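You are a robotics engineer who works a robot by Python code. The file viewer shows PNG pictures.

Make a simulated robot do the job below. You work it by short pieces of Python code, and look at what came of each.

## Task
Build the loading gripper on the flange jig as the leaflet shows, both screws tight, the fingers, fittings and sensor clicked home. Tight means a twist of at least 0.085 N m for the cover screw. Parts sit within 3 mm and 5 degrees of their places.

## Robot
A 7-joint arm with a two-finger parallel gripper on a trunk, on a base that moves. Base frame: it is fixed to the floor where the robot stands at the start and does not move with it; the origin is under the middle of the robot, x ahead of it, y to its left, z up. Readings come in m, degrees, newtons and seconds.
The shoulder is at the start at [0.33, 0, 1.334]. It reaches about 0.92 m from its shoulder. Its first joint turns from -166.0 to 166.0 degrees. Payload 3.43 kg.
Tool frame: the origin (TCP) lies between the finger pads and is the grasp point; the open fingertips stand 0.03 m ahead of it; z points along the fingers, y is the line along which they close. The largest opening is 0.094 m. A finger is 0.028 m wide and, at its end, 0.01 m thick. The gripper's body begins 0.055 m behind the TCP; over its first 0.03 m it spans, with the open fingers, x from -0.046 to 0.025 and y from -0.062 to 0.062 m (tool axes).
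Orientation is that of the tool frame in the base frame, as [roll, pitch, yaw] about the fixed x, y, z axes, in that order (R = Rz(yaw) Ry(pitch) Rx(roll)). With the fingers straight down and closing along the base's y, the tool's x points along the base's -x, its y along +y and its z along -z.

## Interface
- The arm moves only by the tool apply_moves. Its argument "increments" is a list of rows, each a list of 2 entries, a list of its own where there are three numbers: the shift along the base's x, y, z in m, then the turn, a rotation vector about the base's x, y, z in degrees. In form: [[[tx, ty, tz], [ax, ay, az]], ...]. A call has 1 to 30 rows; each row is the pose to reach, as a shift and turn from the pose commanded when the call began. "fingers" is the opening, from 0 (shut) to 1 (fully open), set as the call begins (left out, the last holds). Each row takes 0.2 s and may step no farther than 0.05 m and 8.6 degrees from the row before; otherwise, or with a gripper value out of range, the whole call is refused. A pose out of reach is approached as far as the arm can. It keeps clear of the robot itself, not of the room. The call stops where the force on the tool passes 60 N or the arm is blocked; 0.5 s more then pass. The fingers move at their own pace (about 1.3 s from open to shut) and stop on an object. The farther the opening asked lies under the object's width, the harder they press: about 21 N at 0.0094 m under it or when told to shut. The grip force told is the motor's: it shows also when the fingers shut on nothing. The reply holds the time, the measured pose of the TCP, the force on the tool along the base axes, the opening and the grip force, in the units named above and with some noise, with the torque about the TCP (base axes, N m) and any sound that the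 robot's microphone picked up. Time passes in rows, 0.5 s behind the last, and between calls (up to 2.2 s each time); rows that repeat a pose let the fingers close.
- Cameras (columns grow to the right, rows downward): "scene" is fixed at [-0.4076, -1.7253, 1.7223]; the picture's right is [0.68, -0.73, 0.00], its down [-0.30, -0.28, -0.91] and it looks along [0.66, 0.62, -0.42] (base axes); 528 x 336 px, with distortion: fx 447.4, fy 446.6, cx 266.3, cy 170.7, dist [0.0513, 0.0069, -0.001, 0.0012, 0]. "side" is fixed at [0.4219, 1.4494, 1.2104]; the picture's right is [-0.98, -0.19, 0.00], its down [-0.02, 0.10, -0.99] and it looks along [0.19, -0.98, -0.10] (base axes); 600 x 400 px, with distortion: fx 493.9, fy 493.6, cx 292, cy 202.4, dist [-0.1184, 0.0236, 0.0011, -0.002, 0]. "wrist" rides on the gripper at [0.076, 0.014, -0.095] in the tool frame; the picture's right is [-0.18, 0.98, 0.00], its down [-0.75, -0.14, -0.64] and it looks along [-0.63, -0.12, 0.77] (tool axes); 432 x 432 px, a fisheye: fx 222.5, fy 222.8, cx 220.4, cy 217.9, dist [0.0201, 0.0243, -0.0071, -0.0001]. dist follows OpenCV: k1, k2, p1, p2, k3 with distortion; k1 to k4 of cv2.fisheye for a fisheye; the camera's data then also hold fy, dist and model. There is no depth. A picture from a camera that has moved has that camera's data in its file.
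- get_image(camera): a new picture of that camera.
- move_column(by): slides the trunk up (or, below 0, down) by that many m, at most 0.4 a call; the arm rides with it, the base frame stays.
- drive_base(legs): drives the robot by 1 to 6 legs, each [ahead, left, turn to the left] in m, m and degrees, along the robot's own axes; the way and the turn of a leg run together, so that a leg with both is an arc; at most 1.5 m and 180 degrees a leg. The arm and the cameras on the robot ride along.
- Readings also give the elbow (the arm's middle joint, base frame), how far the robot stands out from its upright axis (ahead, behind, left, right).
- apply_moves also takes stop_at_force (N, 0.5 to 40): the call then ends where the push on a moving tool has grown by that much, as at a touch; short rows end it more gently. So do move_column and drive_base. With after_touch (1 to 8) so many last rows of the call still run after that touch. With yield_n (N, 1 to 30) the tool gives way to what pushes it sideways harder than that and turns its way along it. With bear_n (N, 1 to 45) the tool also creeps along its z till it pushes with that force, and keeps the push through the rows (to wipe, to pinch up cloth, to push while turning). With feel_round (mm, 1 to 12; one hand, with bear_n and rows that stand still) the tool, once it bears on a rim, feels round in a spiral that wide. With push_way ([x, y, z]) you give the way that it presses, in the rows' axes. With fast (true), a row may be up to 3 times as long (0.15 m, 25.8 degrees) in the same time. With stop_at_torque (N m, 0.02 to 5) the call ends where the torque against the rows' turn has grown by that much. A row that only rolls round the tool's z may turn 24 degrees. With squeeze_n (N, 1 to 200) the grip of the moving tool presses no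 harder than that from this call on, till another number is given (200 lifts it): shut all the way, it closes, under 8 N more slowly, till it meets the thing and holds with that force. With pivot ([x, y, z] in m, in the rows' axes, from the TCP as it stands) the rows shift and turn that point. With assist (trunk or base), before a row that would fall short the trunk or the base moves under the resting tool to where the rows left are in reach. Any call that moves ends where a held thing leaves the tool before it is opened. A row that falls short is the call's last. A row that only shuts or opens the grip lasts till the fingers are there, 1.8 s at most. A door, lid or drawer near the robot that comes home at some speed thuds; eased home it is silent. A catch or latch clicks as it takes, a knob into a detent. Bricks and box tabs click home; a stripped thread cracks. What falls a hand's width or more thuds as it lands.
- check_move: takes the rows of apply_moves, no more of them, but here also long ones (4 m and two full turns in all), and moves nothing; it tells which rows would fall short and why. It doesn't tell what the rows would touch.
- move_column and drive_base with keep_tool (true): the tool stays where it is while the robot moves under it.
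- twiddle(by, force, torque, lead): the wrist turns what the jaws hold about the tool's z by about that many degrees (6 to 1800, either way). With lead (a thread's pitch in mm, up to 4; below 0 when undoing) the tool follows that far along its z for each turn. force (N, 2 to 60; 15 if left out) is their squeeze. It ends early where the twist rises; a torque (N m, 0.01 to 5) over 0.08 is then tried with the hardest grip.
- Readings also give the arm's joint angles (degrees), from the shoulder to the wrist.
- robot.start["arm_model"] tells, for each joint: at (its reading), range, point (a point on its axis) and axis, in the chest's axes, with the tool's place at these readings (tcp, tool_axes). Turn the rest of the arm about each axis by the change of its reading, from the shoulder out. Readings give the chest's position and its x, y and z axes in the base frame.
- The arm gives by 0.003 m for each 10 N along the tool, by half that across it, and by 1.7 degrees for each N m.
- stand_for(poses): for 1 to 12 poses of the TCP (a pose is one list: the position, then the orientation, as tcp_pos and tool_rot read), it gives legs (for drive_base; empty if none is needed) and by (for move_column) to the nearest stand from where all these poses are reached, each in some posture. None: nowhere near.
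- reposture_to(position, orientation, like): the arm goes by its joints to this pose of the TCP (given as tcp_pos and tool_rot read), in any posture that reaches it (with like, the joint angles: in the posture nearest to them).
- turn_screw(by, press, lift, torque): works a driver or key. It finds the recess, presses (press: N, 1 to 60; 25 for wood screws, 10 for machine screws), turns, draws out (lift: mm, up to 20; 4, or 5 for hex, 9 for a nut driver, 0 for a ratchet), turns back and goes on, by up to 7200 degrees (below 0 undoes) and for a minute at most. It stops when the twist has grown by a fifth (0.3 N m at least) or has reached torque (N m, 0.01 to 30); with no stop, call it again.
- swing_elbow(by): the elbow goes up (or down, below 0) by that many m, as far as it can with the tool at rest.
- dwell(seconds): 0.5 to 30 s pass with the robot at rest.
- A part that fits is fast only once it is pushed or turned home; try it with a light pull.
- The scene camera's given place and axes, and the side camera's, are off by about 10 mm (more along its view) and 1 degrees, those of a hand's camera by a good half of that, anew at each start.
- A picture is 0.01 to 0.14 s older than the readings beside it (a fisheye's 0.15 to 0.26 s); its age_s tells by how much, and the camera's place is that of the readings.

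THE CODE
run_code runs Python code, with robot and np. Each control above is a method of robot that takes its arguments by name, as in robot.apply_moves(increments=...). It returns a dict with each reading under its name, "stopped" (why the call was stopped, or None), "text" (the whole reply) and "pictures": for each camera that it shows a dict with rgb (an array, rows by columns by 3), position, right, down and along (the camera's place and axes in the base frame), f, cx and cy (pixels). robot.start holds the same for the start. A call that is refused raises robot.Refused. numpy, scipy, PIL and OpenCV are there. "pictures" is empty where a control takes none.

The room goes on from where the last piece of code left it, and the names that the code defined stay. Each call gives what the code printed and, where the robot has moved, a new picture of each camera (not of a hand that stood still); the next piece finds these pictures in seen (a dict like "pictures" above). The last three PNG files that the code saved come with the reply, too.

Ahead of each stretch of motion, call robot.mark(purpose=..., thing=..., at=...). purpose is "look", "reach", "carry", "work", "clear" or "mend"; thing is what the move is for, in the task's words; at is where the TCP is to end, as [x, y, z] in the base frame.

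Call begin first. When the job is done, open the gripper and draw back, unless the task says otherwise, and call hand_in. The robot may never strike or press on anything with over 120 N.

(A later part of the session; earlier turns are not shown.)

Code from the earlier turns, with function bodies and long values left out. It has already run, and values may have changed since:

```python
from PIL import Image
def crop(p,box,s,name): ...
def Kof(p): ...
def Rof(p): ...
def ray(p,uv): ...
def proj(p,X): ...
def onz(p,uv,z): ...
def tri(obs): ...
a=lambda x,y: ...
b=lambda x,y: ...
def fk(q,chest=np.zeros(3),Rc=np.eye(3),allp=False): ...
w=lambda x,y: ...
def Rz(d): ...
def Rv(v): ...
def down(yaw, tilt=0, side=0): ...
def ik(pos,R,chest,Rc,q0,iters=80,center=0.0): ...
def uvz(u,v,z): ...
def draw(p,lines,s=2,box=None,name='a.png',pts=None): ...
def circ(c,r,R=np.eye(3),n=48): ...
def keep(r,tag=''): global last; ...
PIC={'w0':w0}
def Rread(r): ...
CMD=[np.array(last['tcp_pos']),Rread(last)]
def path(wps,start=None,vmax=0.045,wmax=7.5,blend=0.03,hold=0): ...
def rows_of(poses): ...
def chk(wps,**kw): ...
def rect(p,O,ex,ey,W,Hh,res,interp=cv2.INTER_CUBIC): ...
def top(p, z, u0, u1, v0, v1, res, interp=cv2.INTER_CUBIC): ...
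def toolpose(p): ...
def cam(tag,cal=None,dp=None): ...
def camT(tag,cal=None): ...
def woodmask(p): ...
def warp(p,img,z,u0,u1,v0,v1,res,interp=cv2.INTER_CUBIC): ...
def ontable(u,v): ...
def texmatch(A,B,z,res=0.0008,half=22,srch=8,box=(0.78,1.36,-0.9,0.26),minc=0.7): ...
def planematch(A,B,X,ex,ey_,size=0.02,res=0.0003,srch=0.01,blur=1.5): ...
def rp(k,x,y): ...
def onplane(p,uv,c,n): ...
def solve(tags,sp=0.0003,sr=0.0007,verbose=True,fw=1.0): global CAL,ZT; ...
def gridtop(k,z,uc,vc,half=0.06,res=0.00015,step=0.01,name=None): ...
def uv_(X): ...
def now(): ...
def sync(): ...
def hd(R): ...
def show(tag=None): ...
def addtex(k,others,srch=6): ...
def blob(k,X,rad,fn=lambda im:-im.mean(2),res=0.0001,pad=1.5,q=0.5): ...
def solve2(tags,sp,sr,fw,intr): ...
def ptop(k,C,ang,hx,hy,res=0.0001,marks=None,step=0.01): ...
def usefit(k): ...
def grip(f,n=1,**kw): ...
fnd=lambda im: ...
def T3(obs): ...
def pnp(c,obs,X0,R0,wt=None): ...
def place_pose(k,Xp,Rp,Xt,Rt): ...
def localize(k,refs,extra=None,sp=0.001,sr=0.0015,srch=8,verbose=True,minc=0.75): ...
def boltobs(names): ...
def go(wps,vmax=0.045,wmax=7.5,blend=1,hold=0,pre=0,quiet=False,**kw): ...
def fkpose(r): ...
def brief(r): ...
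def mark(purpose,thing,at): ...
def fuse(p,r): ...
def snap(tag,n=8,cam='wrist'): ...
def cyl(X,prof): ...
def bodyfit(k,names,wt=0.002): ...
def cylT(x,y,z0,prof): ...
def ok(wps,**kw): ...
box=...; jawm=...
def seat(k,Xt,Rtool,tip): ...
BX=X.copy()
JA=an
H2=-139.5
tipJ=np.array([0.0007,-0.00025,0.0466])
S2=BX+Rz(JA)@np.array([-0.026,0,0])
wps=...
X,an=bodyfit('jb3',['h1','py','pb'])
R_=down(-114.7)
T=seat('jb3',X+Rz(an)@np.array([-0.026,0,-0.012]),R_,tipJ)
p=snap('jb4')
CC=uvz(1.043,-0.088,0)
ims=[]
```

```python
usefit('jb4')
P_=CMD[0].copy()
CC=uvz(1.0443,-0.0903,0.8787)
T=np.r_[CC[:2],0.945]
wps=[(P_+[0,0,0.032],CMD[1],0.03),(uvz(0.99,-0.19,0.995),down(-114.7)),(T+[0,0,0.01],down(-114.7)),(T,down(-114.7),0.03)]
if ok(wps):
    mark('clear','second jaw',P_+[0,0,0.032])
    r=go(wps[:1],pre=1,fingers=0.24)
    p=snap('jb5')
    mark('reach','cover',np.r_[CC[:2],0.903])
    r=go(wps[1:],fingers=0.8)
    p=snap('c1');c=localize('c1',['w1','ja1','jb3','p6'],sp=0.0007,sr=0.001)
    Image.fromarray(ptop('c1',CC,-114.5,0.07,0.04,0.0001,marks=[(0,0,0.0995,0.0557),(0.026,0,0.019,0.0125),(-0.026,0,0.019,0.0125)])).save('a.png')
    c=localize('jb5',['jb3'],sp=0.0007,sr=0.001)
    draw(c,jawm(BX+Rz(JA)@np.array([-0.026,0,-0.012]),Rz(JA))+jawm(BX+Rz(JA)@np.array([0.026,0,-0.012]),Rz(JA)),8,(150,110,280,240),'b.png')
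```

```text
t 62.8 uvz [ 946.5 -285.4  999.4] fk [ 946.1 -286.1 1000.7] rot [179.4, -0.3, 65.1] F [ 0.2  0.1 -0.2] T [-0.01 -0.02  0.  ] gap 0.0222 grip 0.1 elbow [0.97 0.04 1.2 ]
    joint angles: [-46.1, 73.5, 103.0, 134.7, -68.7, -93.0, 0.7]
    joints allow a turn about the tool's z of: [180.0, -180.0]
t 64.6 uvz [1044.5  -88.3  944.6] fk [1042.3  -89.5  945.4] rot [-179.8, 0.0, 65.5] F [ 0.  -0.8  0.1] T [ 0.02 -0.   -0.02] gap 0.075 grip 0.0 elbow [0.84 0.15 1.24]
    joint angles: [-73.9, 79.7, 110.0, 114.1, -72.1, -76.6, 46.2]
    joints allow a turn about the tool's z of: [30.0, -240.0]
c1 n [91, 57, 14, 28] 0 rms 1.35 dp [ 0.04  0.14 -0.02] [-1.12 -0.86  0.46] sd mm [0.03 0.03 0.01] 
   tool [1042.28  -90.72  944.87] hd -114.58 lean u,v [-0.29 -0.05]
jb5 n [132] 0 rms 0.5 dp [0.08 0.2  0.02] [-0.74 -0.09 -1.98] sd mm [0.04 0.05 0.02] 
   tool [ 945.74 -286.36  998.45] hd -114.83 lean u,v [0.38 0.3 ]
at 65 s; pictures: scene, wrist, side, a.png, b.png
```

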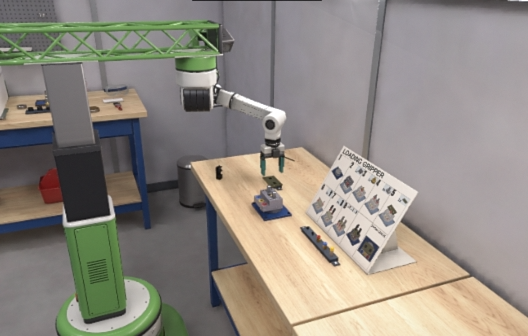

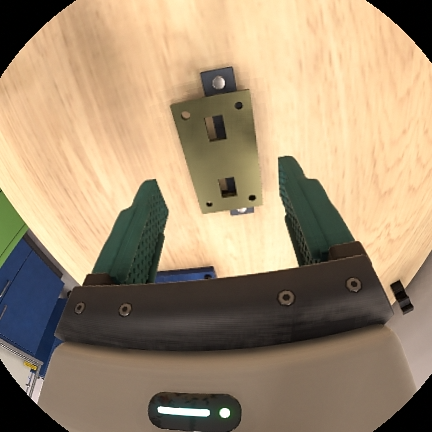

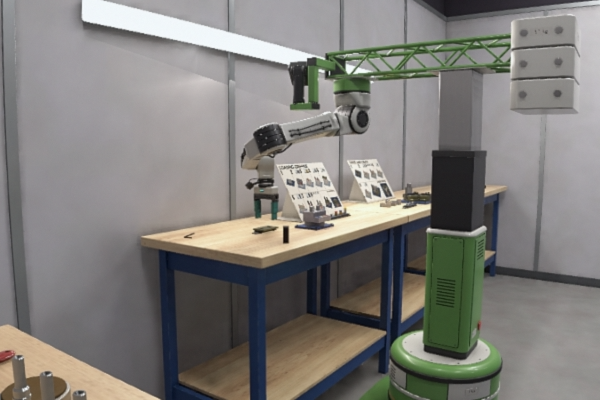

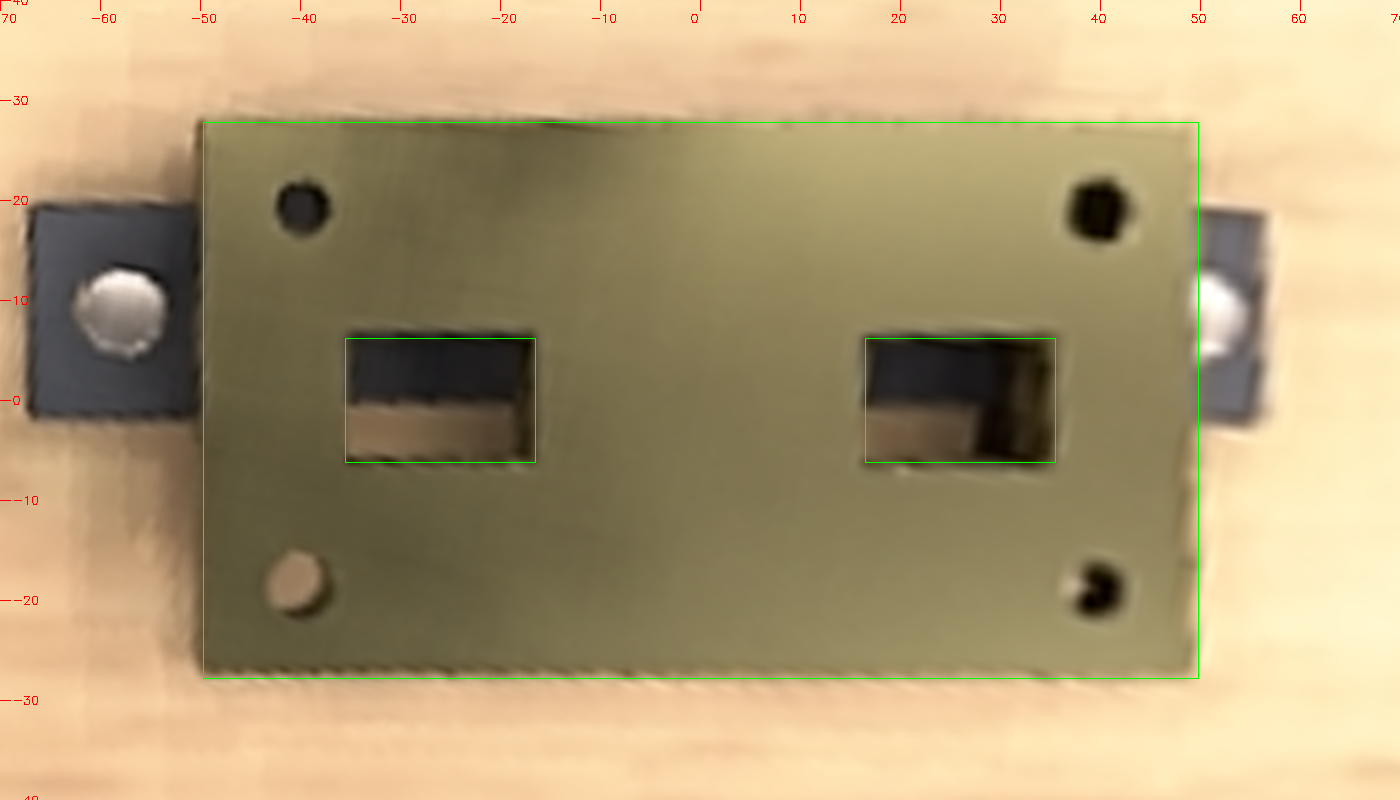

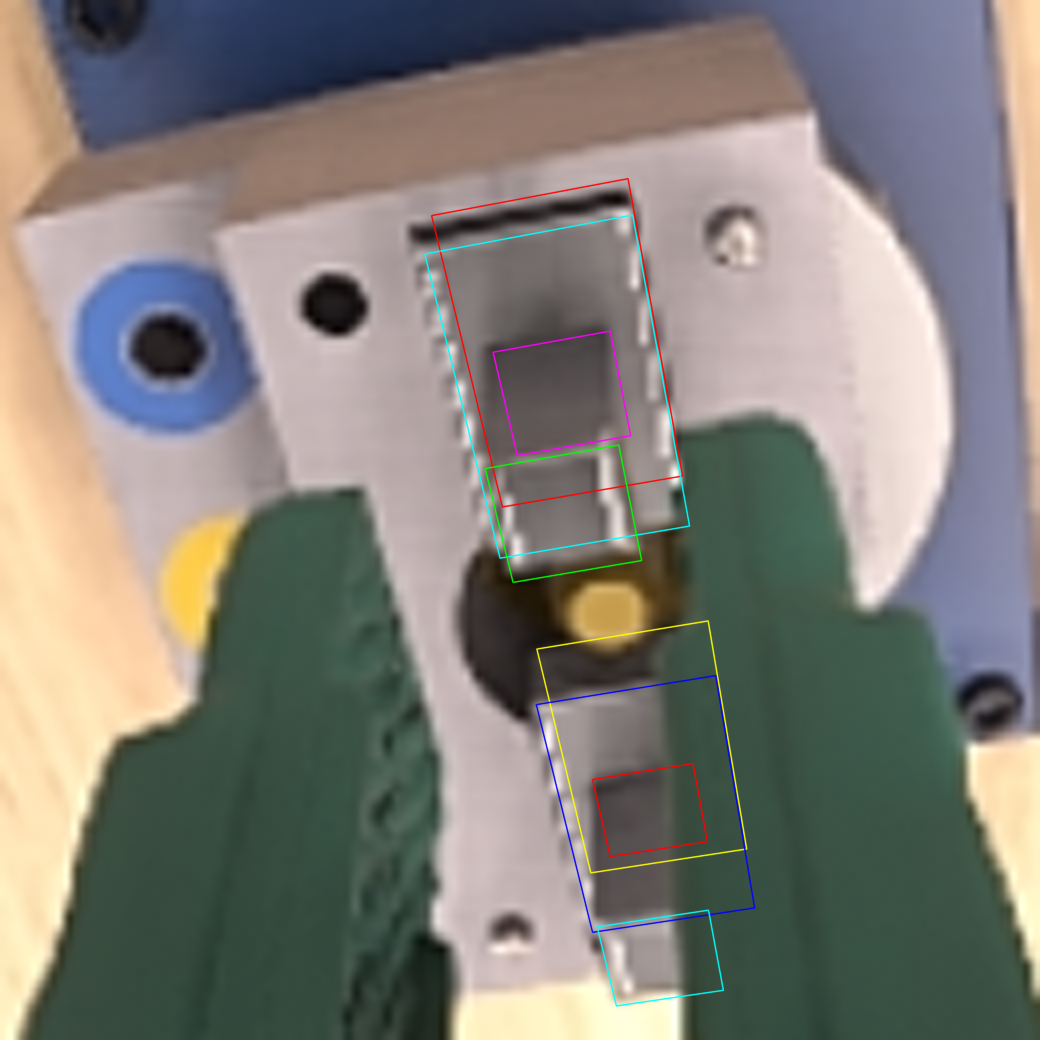

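```python
usefit('c1')
CC=CC+Rz(-114.5)@np.array([-0.0002,0.0002,0])
G=np.r_[CC[:2],0.9021]
wps=[(G+[0,0,0.016],down(-114.7),0.02),(G,down(-114.7),0.01)]
if ok(wps):
    r=go(wps);r=grip(0.0)
    p=snap('c2');c=localize('c2',['c1'],sp=0.0007,sr=0.001)
    Image.fromarray(ptop('c2',CC,-114.7,0.07,0.04,0.0001,marks=[(0,0,0.0995,0.0557),(0.026,0,0.019,0.0125),(-0.026,0,0.019,0.0125)]+[(sx*0.0397,sy*0.019,0.003) for sx in(-1,1) for sy in (-1,1)])).save('a.png')
```

```text
t 66.0 uvz [1046.5  -88.9  900.3] fk [1045.1  -89.4  901.9] rot [-179.8, -0.1, 65.5] F [ 0.3  0.9 -0.4] T [ 0.03 -0.01 -0.01] gap 0.075 grip 0.0 elbow [0.84 0.14 1.21]
    joint angles: [-73.2, 75.8, 113.4, 109.9, -67.9, -74.0, 47.5]
    joints allow a turn about the tool's z of: [60.0, -250.0]
t 67.4 uvz [1046.7  -89.2  900.5] fk [1046.1  -89.6  902.7] rot [179.6, 0.0, 65.3] F [ 0.8 -0.2 -0.2] T [ 0.04  0.01 -0.02] gap 0.0553 grip 20.5 elbow [0.83 0.15 1.21]
    mean force: [-0.1, -0.08, 0.24]
    joint angles: [-73.4, 75.8, 113.3, 110.2, -67.5, -73.7, 47.4]
    joints allow a turn about the tool's z of: [60.0, -250.0]
c2 n [82] 0 rms 0.39 dp [0.04 0.07 0.02] [-1.01 -0.26 -0.21] sd mm [0.02 0.03 0.01] 
   tool [1045.22  -90.46  901.54] hd -114.58 lean u,v [ 0.3  -0.02]
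at 67 s; pictures: scene, wrist, side, a.png
```

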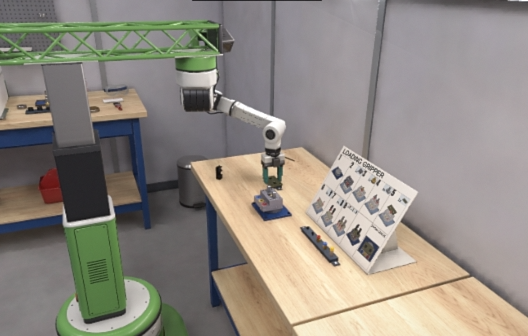

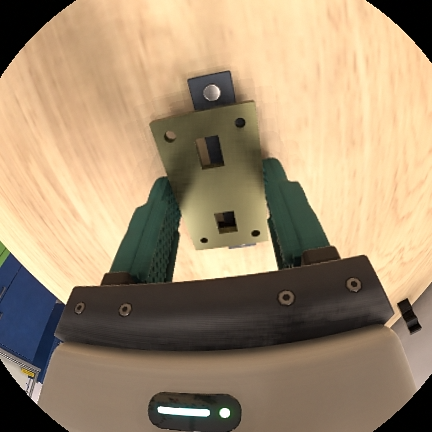

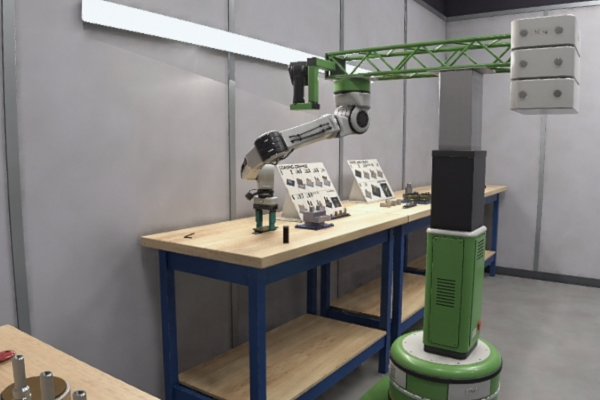

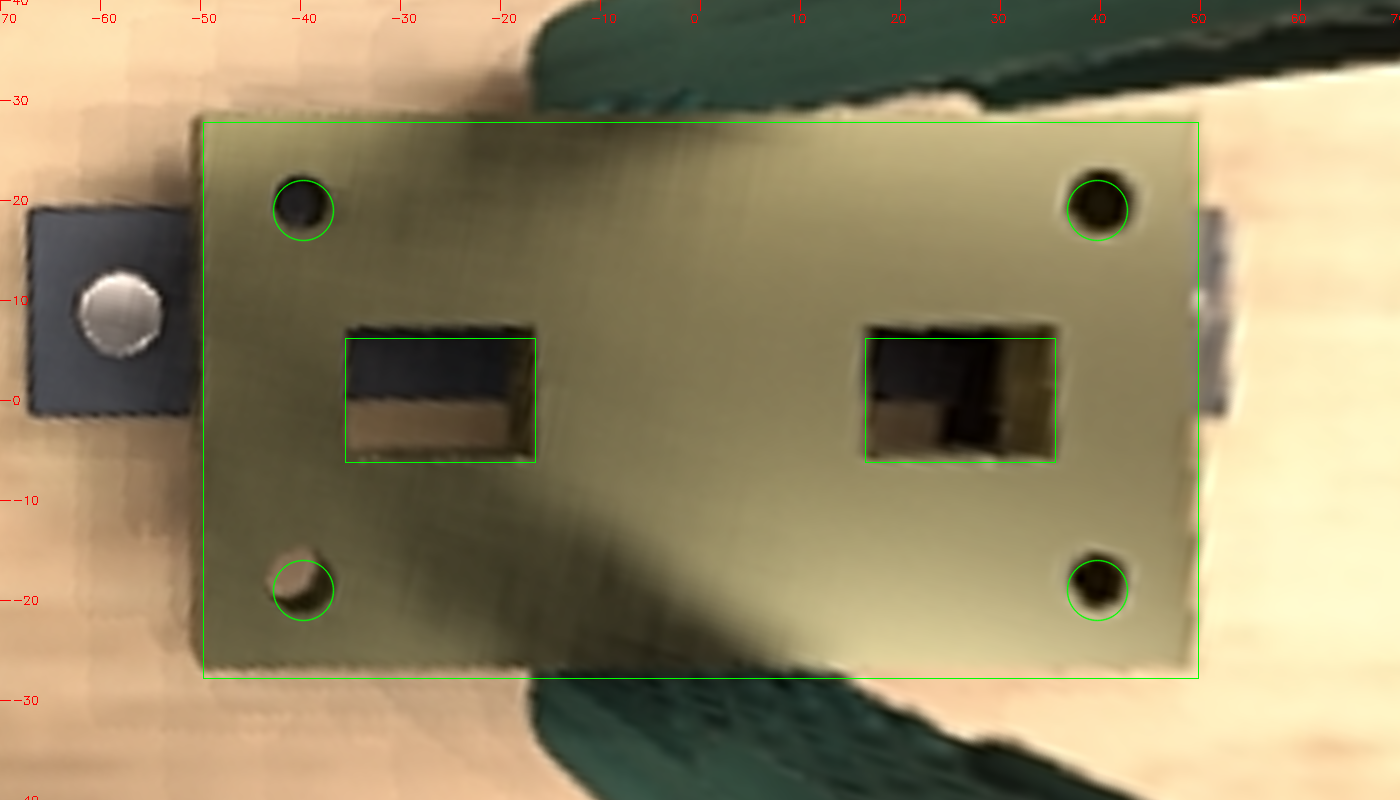

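```python
c=cam('c2');CC2=CC+Rz(-114.7)@np.array([-0.0001,0.0008,0])
tipC=c['R'].T@(CC2-[0,0,0.0055]-c['t']);RC=c['R'].T@Rz(-114.65);print(tipC*1000)
usefit('c2')
Rt=Rz(-114.7)@RC.T
T=BX+[0,0,0.030]-Rt@tipC
wps=[(CMD[0]+[0,0,0.04],CMD[1],0.03),(uvz(1.02,-0.15,0.99),Rt),(T+uvz(0.005,0.02,0.008),Rt),(T,Rt,0.015)]
if ok(wps):
    mark('carry','cover',BX-Rt@tipC)
    r=go(wps)
    p=snap('c3');c=localize('c3',['jb3','ja4','w1'],boltobs(['FL','NL']),sp=0.0007,sr=0.001)
    crop(p,(130,70,310,260),6,'a.png')
    Xc=c['t']+c['R']@tipC+[0,0,0.0055];Rc=c['R']@RC;print(uv_(Xc)*1000,np.degrees(np.arctan2(Rc[1,0],Rc[0,0])))
    draw(camT('c3'),box(tipC,RC,0.0995,0.0557,0,0.0055)+[circ(tipC+RC@np.array([sx*0.0397,sy*0.019,0.0055]),0.003) for sx in(-1,1) for sy in (-1,1)],6,(130,70,310,260),'b.png')
```

```text
[ 0.4672 -0.0644 28.3417]
t 69.7 uvz [ 949.3 -310.4  993.2] fk [ 948.7 -309.9  993.1] rot [179.6, 0.0, 65.4] F [ 0.  -1.2 -1. ] T [ 0.01 -0.02  0.  ] gap 0.0553 grip 21.2 elbow [0.99 0.02 1.2 ]
    joint angles: [-41.5, 72.1, 102.6, 132.4, -68.0, -93.0, -1.9]
    joints allow a turn about the tool's z of: [190.0, -180.0]
c3 n [99, 67, 28] 2 rms 0.51 dp [0.15 0.2  0.06] [1.   0.77 0.24] sd mm [0.04 0.05 0.02] 
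   tool [ 949.06 -309.08  993.22] hd -114.48 lean u,v [ 0.18 -0.02]
[ 949.0849 -308.6275  970.3794] -114.54786901224597
at 70 s; pictures: scene, wrist, side, a.png, b.png
```

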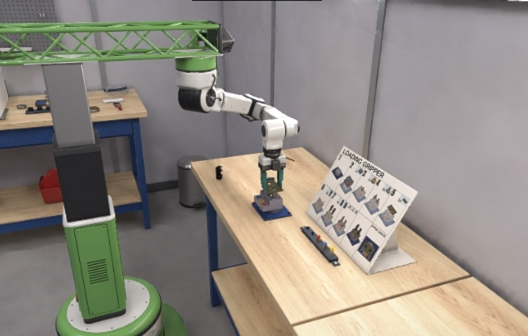

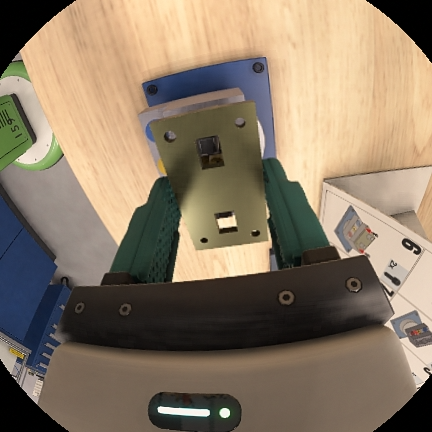

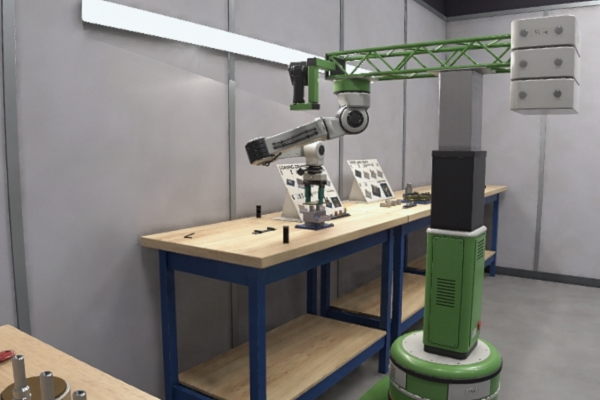

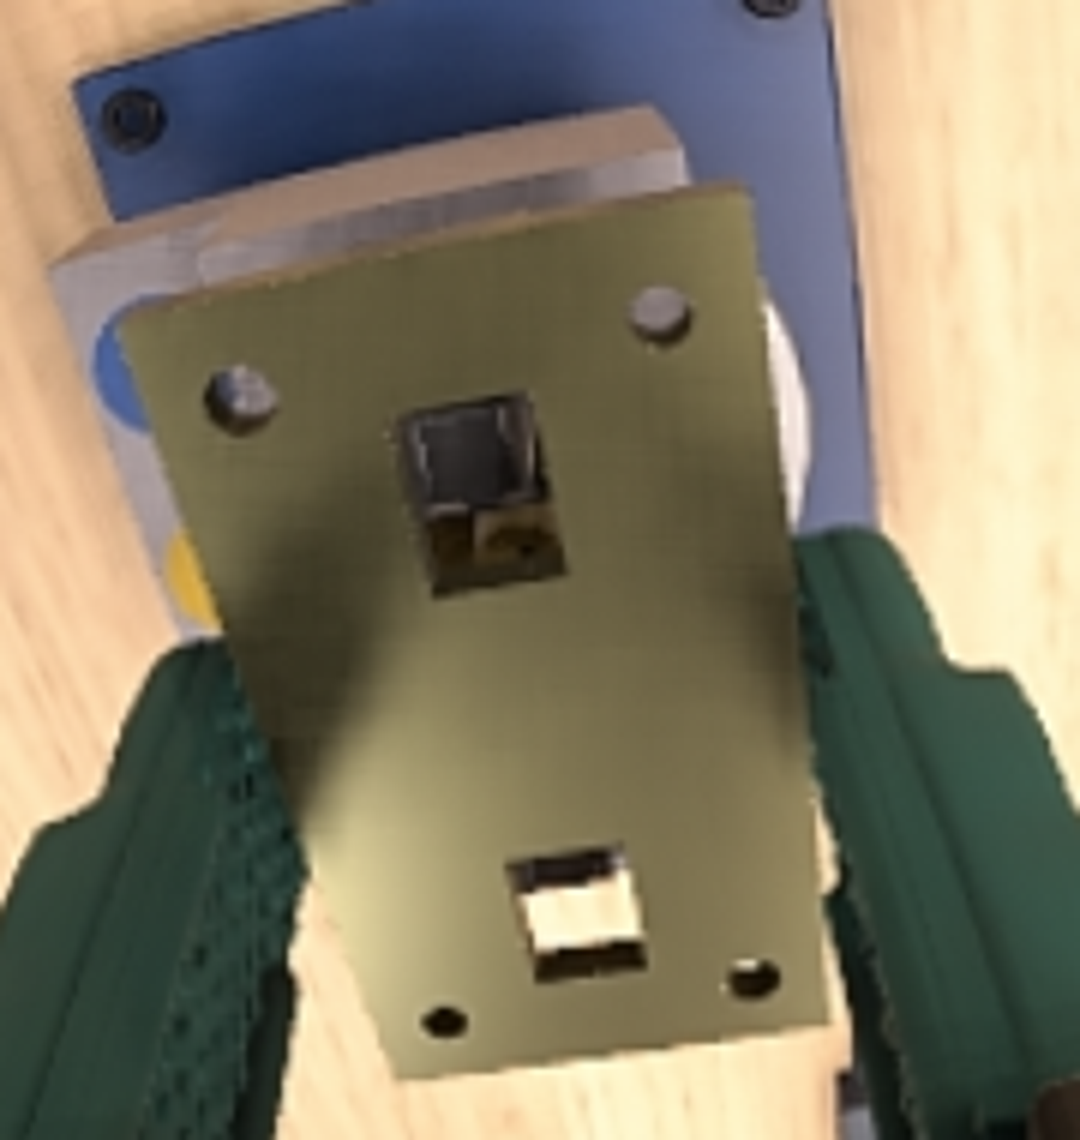

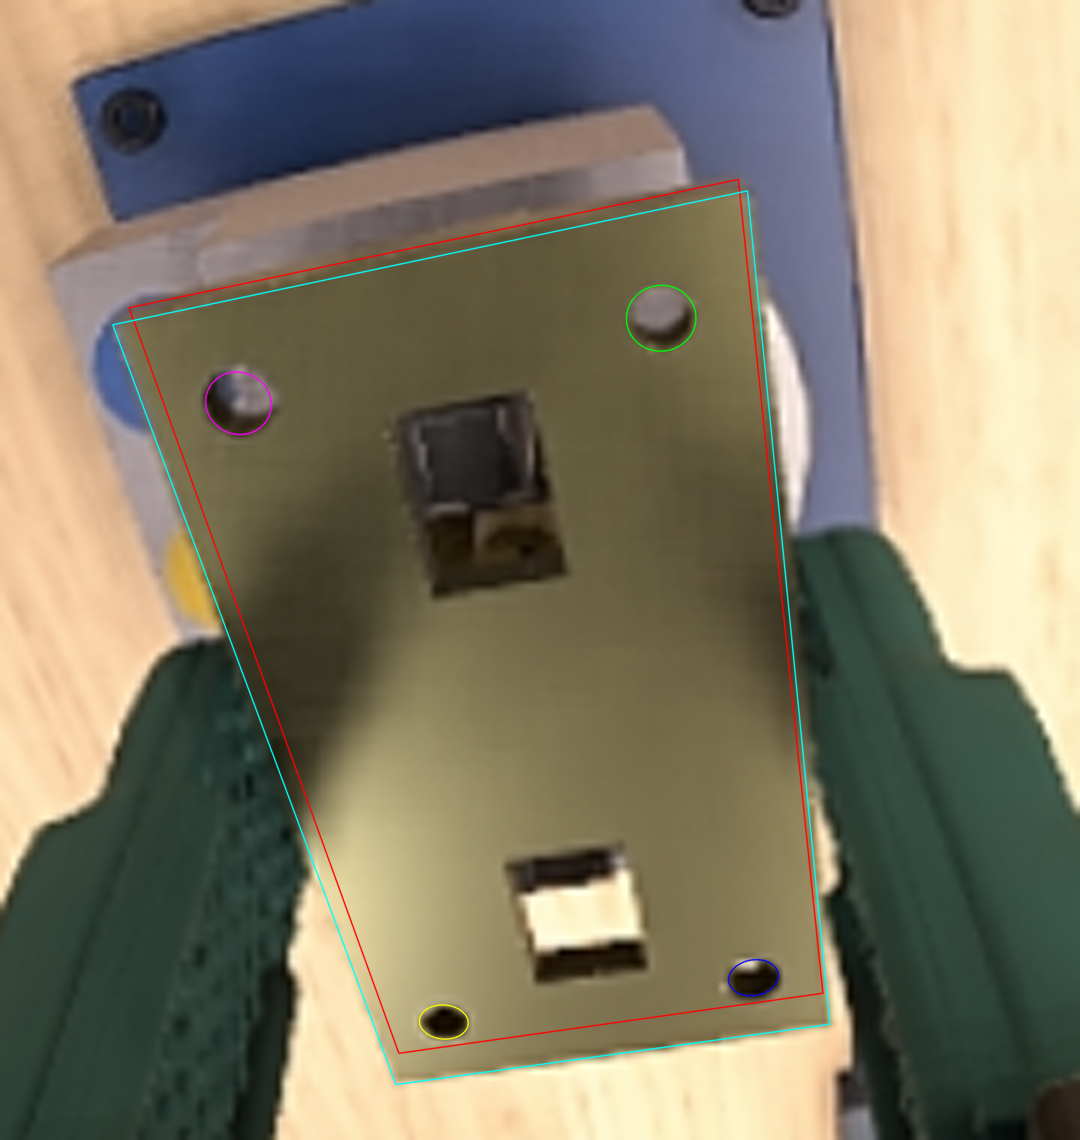

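```python
BX=np.r_[uvz(0.9468,-0.3104,0)[:2],0.9332];JA=-114.75
X,an=bodyfit('jb5',['h1','pb'],wt=0.0005)
draw(cam('c3'),box(BX-[0,0,0.042],Rz(JA),0.0995,0.0557,0,0.042)+jawm(BX+Rz(JA)@np.array([-0.0265,0,-0.012]),Rz(JA))[3:],8,(130,70,280,180),'a.png')
Rt=Rz(JA)@RC.T
# leave the small lean as it is, turn the heading only
c=cam('c3');Rt=Rz(JA-(-114.548))@c['R']
T=seat('c3',BX,Rt,tipC)
r=go([(T+[0,0,0.028],Rt,0.003),(T+[0,0,0.0065],Rt,0.005)],stop_at_force=5)
p=snap('c4');c=localize('c4',['c3'],boltobs(['FL','NL']),sp=0.0007,sr=0.001)
Xc=c['t']+c['R']@tipC;Rc=c['R']@RC;print(uv_(Xc)*1000,np.degrees(np.arctan2(Rc[1,0],Rc[0,0])))
draw(c,box(BX-[0,0,0.042],Rz(JA),0.0995,0.0557,0,0.042),6,(130,70,310,260),'b.png');
```

```text
jb5 body [ 946.   -311.49  930.99] -115.65 tilt [-0. -0.] [-0. -0. -0. -0.]
shift mm [ -2.29  -1.77 -31.68] turn [ 0.   0.  -0.2]
t 71.7 uvz [ 945.8 -311.1  965.5] fk [ 946.7 -311.8  966.7] rot [179.8, -0.1, 65.2] F [ 3.1  0.3 -0.2] T [-0.01 -0.08  0.03] gap 0.0553 grip 20.5 elbow [0.98 0.02 1.18]
    joint angles: [-41.7, 70.2, 106.2, 130.7, -64.4, -91.3, -0.9]
    joints allow a turn about the tool's z of: [200.0, -190.0]
c4 n [69] 2 rms 0.49 dp [-0.19 -0.03 -0.03] [-0.18 -0.26  1.07] sd mm [0.05 0.06 0.02] 
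   tool [ 946.   -312.07  967.15] hd -114.83 lean u,v [ 0.31 -0.11]
[ 946.0866 -311.6577  938.8101] -114.89401049691399
at 72 s; pictures: scene, wrist, side, a.png, b.png
```

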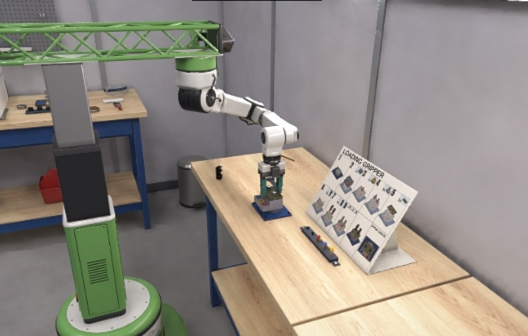

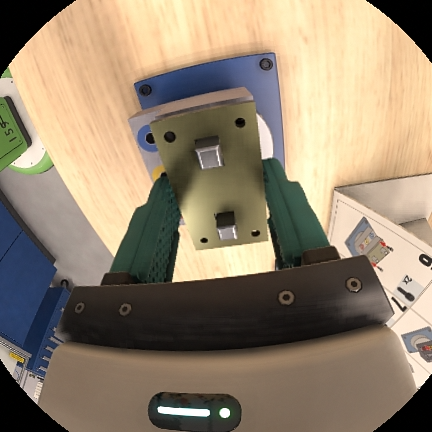

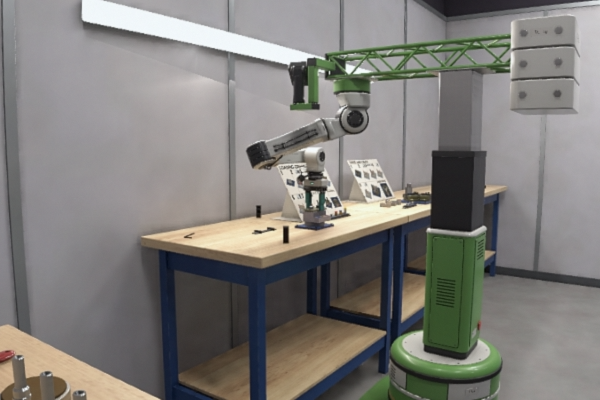

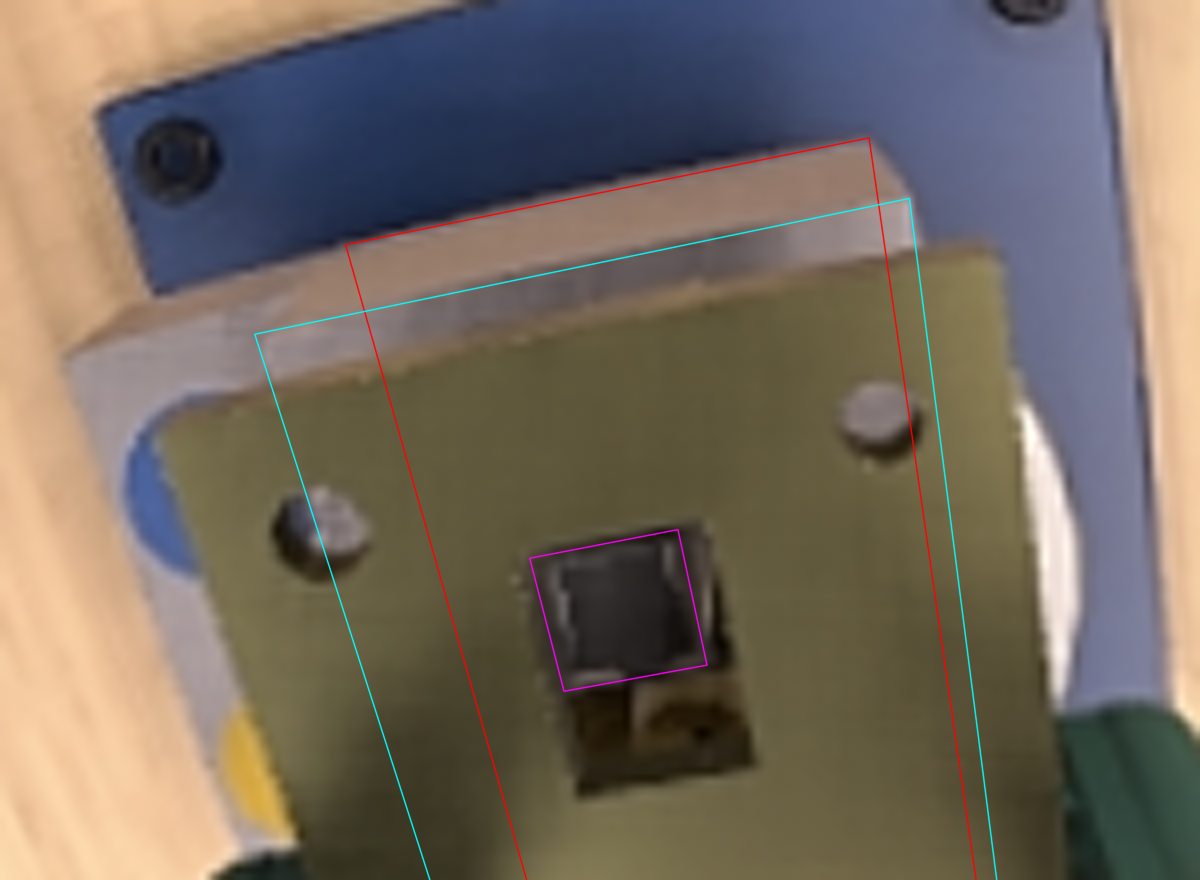

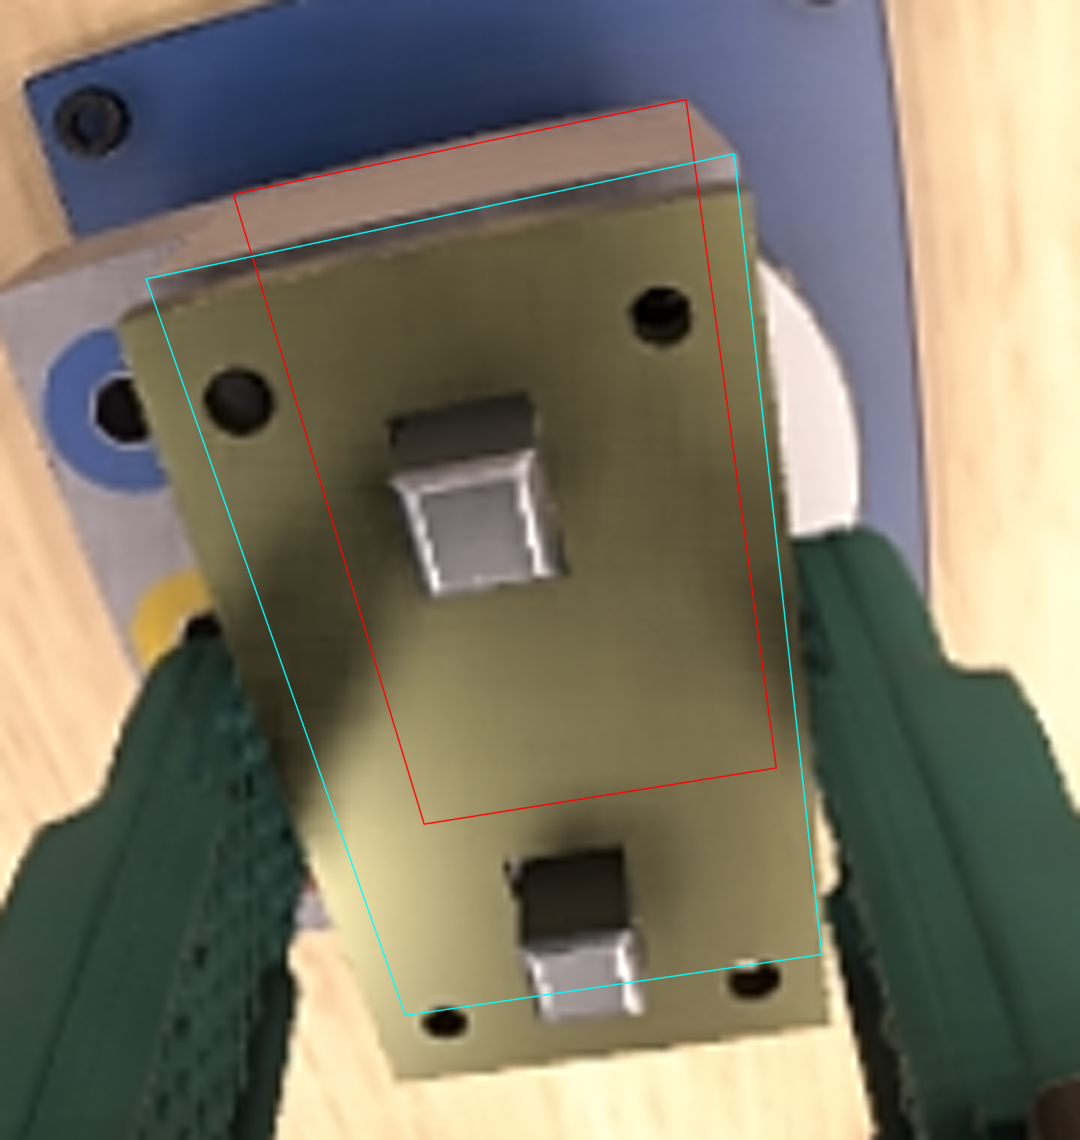

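```python
c=cam('c4');Rt=c['R']
T=seat('c4',BX+uvz(0.0002,-0.0001,0),Rt,tipC)
r=go([(T+[0,0,0.005],Rt,0.001),(T-[0,0,0.002],Rt,0.002)],stop_at_force=8)
p=snap('c5');c=localize('c5',['c3'],boltobs(['FL','NL']),sp=0.0007,sr=0.001)
Xc=c['t']+c['R']@tipC;Rc=c['R']@RC;print(uv_(Xc)*1000,np.degrees(np.arctan2(Rc[1,0],Rc[0,0])))
draw(c,box(BX,Rz(JA),0.0995,0.0557,0,0.0055)+[circ(BX+Rz(JA)@np.array([sx*0.0397,sy*0.019,0.0055]),0.003) for sx in(-1,1) for sy in (-1,1)],6,(130,70,310,260),'b.png');
```

```text
shift mm [ 0.91  1.16 -5.61] turn [0. 0. 0.]
t 73.3 uvz [ 947.6 -310.3  962.3] fk [ 947.4 -309.9  962.5] rot [179.9, 0.0, 65.1] F [-1.   0.8  5.2] T [-0.02  0.01  0.02] gap 0.0553 grip 21.2 elbow [0.98 0.02 1.18]
    joint angles: [-42.2, 70.0, 106.8, 130.2, -64.1, -90.8, 0.0]
    joints allow a turn about the tool's z of: [200.0, -190.0]
c5 n [63] 2 rms 0.57 dp [0.06 0.17 0.08] [-0.58 -0.43 -0.07] sd mm [0.06 0.06 0.03] 
   tool [ 947.02 -311.1   961.98] hd -114.86 lean u,v [-0.17  0.  ]
[ 946.8697 -310.635   933.6432] -114.92930358929581
at 73 s; pictures: scene, wrist, side, b.png
```

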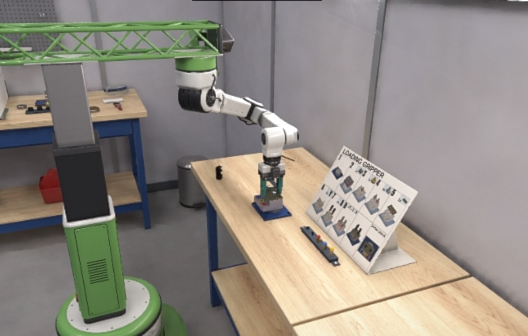

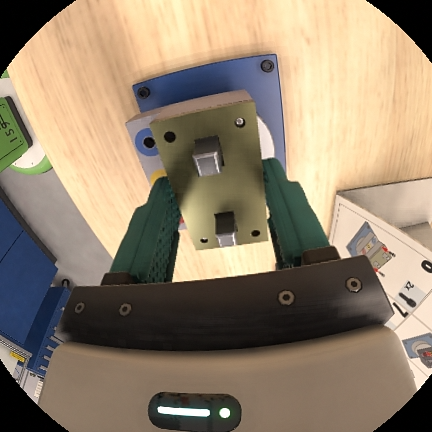

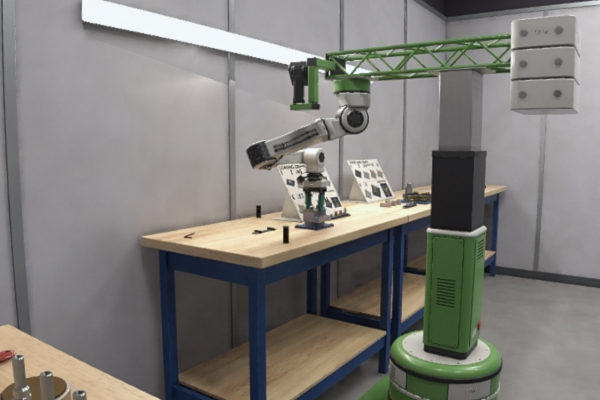

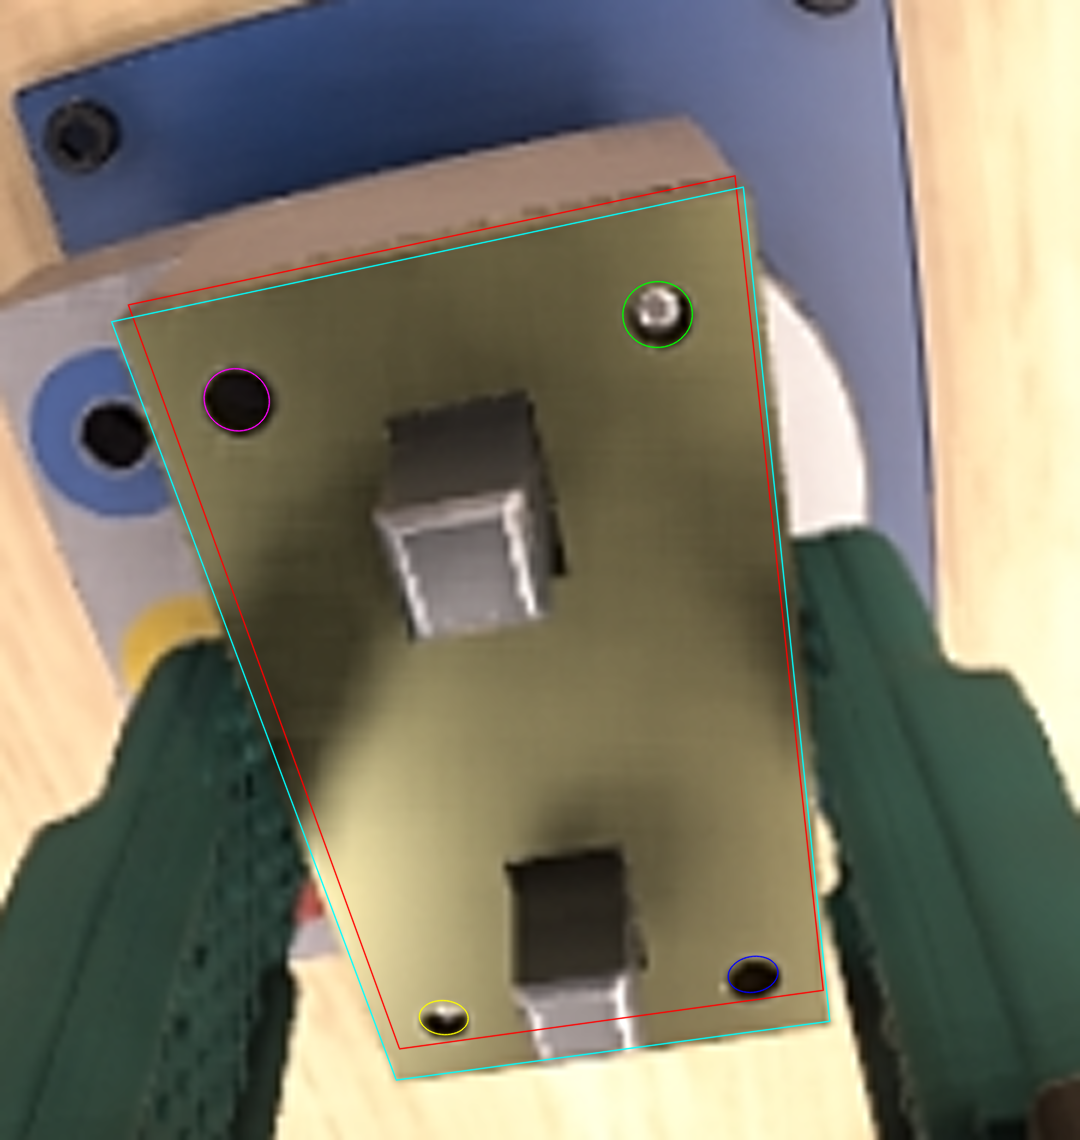

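```python
BX=np.r_[uvz(0.9469,-0.3105,0)[:2],0.9334];JA=-114.85
ims=[np.hstack([ptop(k,uvz(1.005,-0.585,z),-114.5,0.115,0.03,0.0003) for k in ('j1','p6')]) for z in (0.873,0.882,0.900)]
Image.fromarray(np.vstack(ims)).save('a.png')
crop(PIC['p5'],(0,205,110,255),14,'b.png')
# finger outline in the tool frame, on its x=+14 mm face
ct=camT('w1')
for uv in [(292.4,155.3),(305,153.2),(310,156),(323.5,175.5),(335,177.5),(349,200)]:
    print(uv,onplane(ct,uv,np.array([0.0138,0,0]),np.array([1.,0,0]))*1000)
```

```text
(292.4, 155.3) [13.8    47.7816 29.0788]
(305, 153.2) [13.8    56.0869 29.8503]
(310, 156) [13.8    57.751  25.3692]
(323.5, 175.5) [13.8    57.0566  2.251 ]
(335, 177.5) [13.8    62.1972 -0.9102]
(349, 200) [ 13.8     60.853  -19.8067]
at 73 s; pictures: a.png, b.png
```

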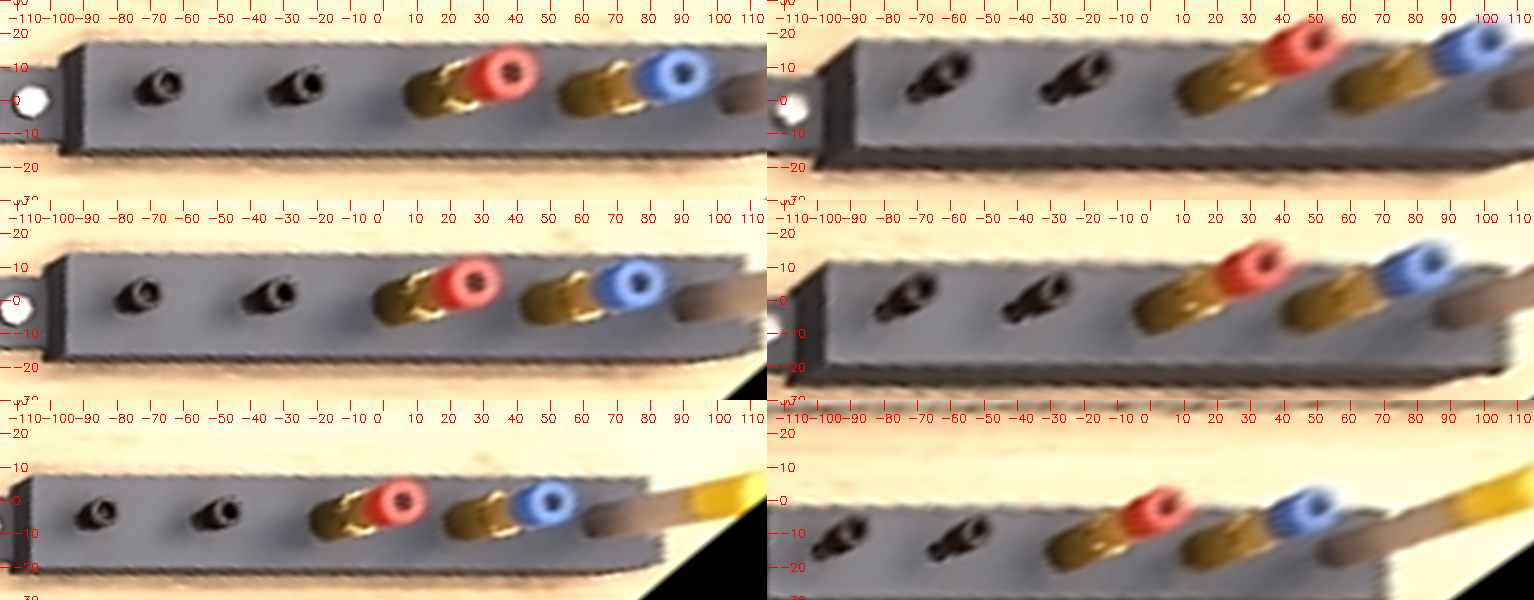

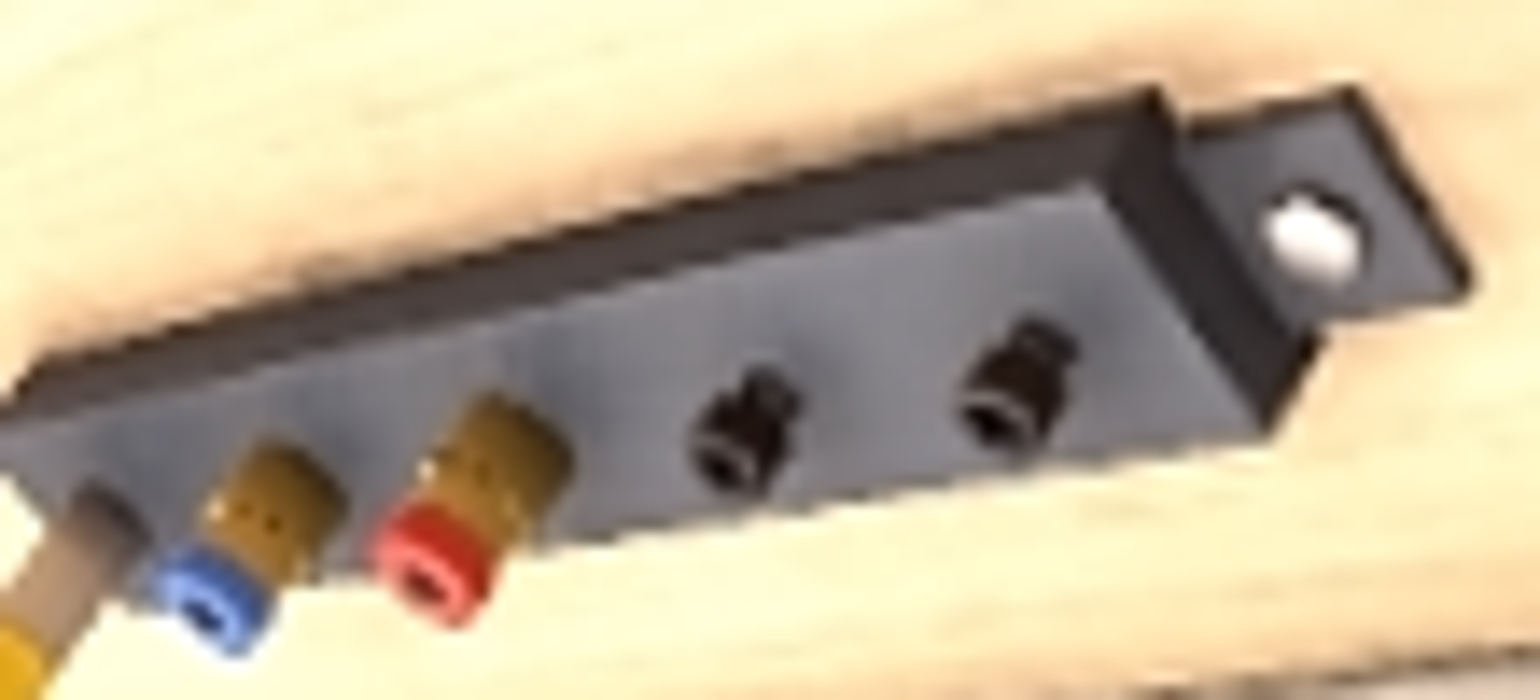

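```python
usefit('c5');CMD[0][2]-=0.0013
P_=CMD[0].copy()
SC1=uvz(1.0062,-0.5125,0.8835)
E=0.0075
Rp=down(-24.5);T=SC1-Rp@np.array([E,0,0.05])
wps=[(P_+[0,0,0.034],CMD[1],0.03),(uvz(0.975,-0.42,1.0),down(-70)),(T+uvz(0,0.01,0.02),down(-30)),(T,Rp,0.02)]
if ok(wps):
    mark('clear','cover',P_+[0,0,0.034])
    r=go(wps[:1],pre=1,fingers=0.7)
    p=snap('c6')
    mark('reach','first cover screw',SC1-Rp@np.array([E,0,0.023]))
    r=go(wps[1:],fingers=0.24)
    p=snap('s1');c=localize('s1',['j1','p6','b5','w1'],sp=0.0007,sr=0.001)
    crop(p,(60,110,300,230),6,'a.png')
    c=localize('c6',['c3'],boltobs(['FL','NL']),sp=0.0007,sr=0.001)
    Image.fromarray(ptop('c6',BX+[0,0,0.0055],JA,0.07,0.05,0.0001,marks=[(0,0,0.0995,0.0557)]+[(sx*0.0397,sy*0.019,0.003) for sx in(-1,1) for sy in (-1,1)])).save('b.png')
```

```text
t 75.4 uvz [ 947.5 -310.6  993.9] fk [ 947.9 -309.6  993.8] rot [179.9, -0.1, 65.1] F [ 0.6 -0.2  0. ] T [ 0.02 -0.02  0.01] gap 0.0654 grip 0.2 elbow [0.99 0.02 1.19]
    joint angles: [-41.5, 71.9, 102.4, 132.3, -68.4, -93.4, -1.5]
    joints allow a turn about the tool's z of: [190.0, -180.0]
t 78.6 uvz [1013.2 -512.4  931.8] fk [1014.3 -512.1  931.4] rot [179.5, -0.2, 155.5] F [-1.  -0.5 -0.5] T [-0.01 -0.    0.  ] gap 0.0231 grip 0.1 elbow [ 1.02 -0.18  1.11]
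    joint angles: [-7.4, 56.4, 84.9, 95.9, -56.9, -98.0, -84.4]
    joints allow a turn about the tool's z of: [260.0, -100.0]
s1 n [24, 10, 39, 18] 0 rms 0.91 dp [-0.15 -0.06 -0.28] [0.74 0.83 0.94] sd mm [0.03 0.11 0.17] 
   tool [1014.35 -511.08  932.24] hd -24.78 lean u,v [-0.02  0.39]
c6 n [95] 2 rms 0.56 dp [ 0.07  0.23 -0.06] [-1.11 -0.69 -1.23] sd mm [0.05 0.04 0.02] 
   tool [ 946.76 -311.33  992.39] hd -114.93 lean u,v [-0.2   0.02]
at 79 s; pictures: scene, wrist, side, a.png, b.png
```

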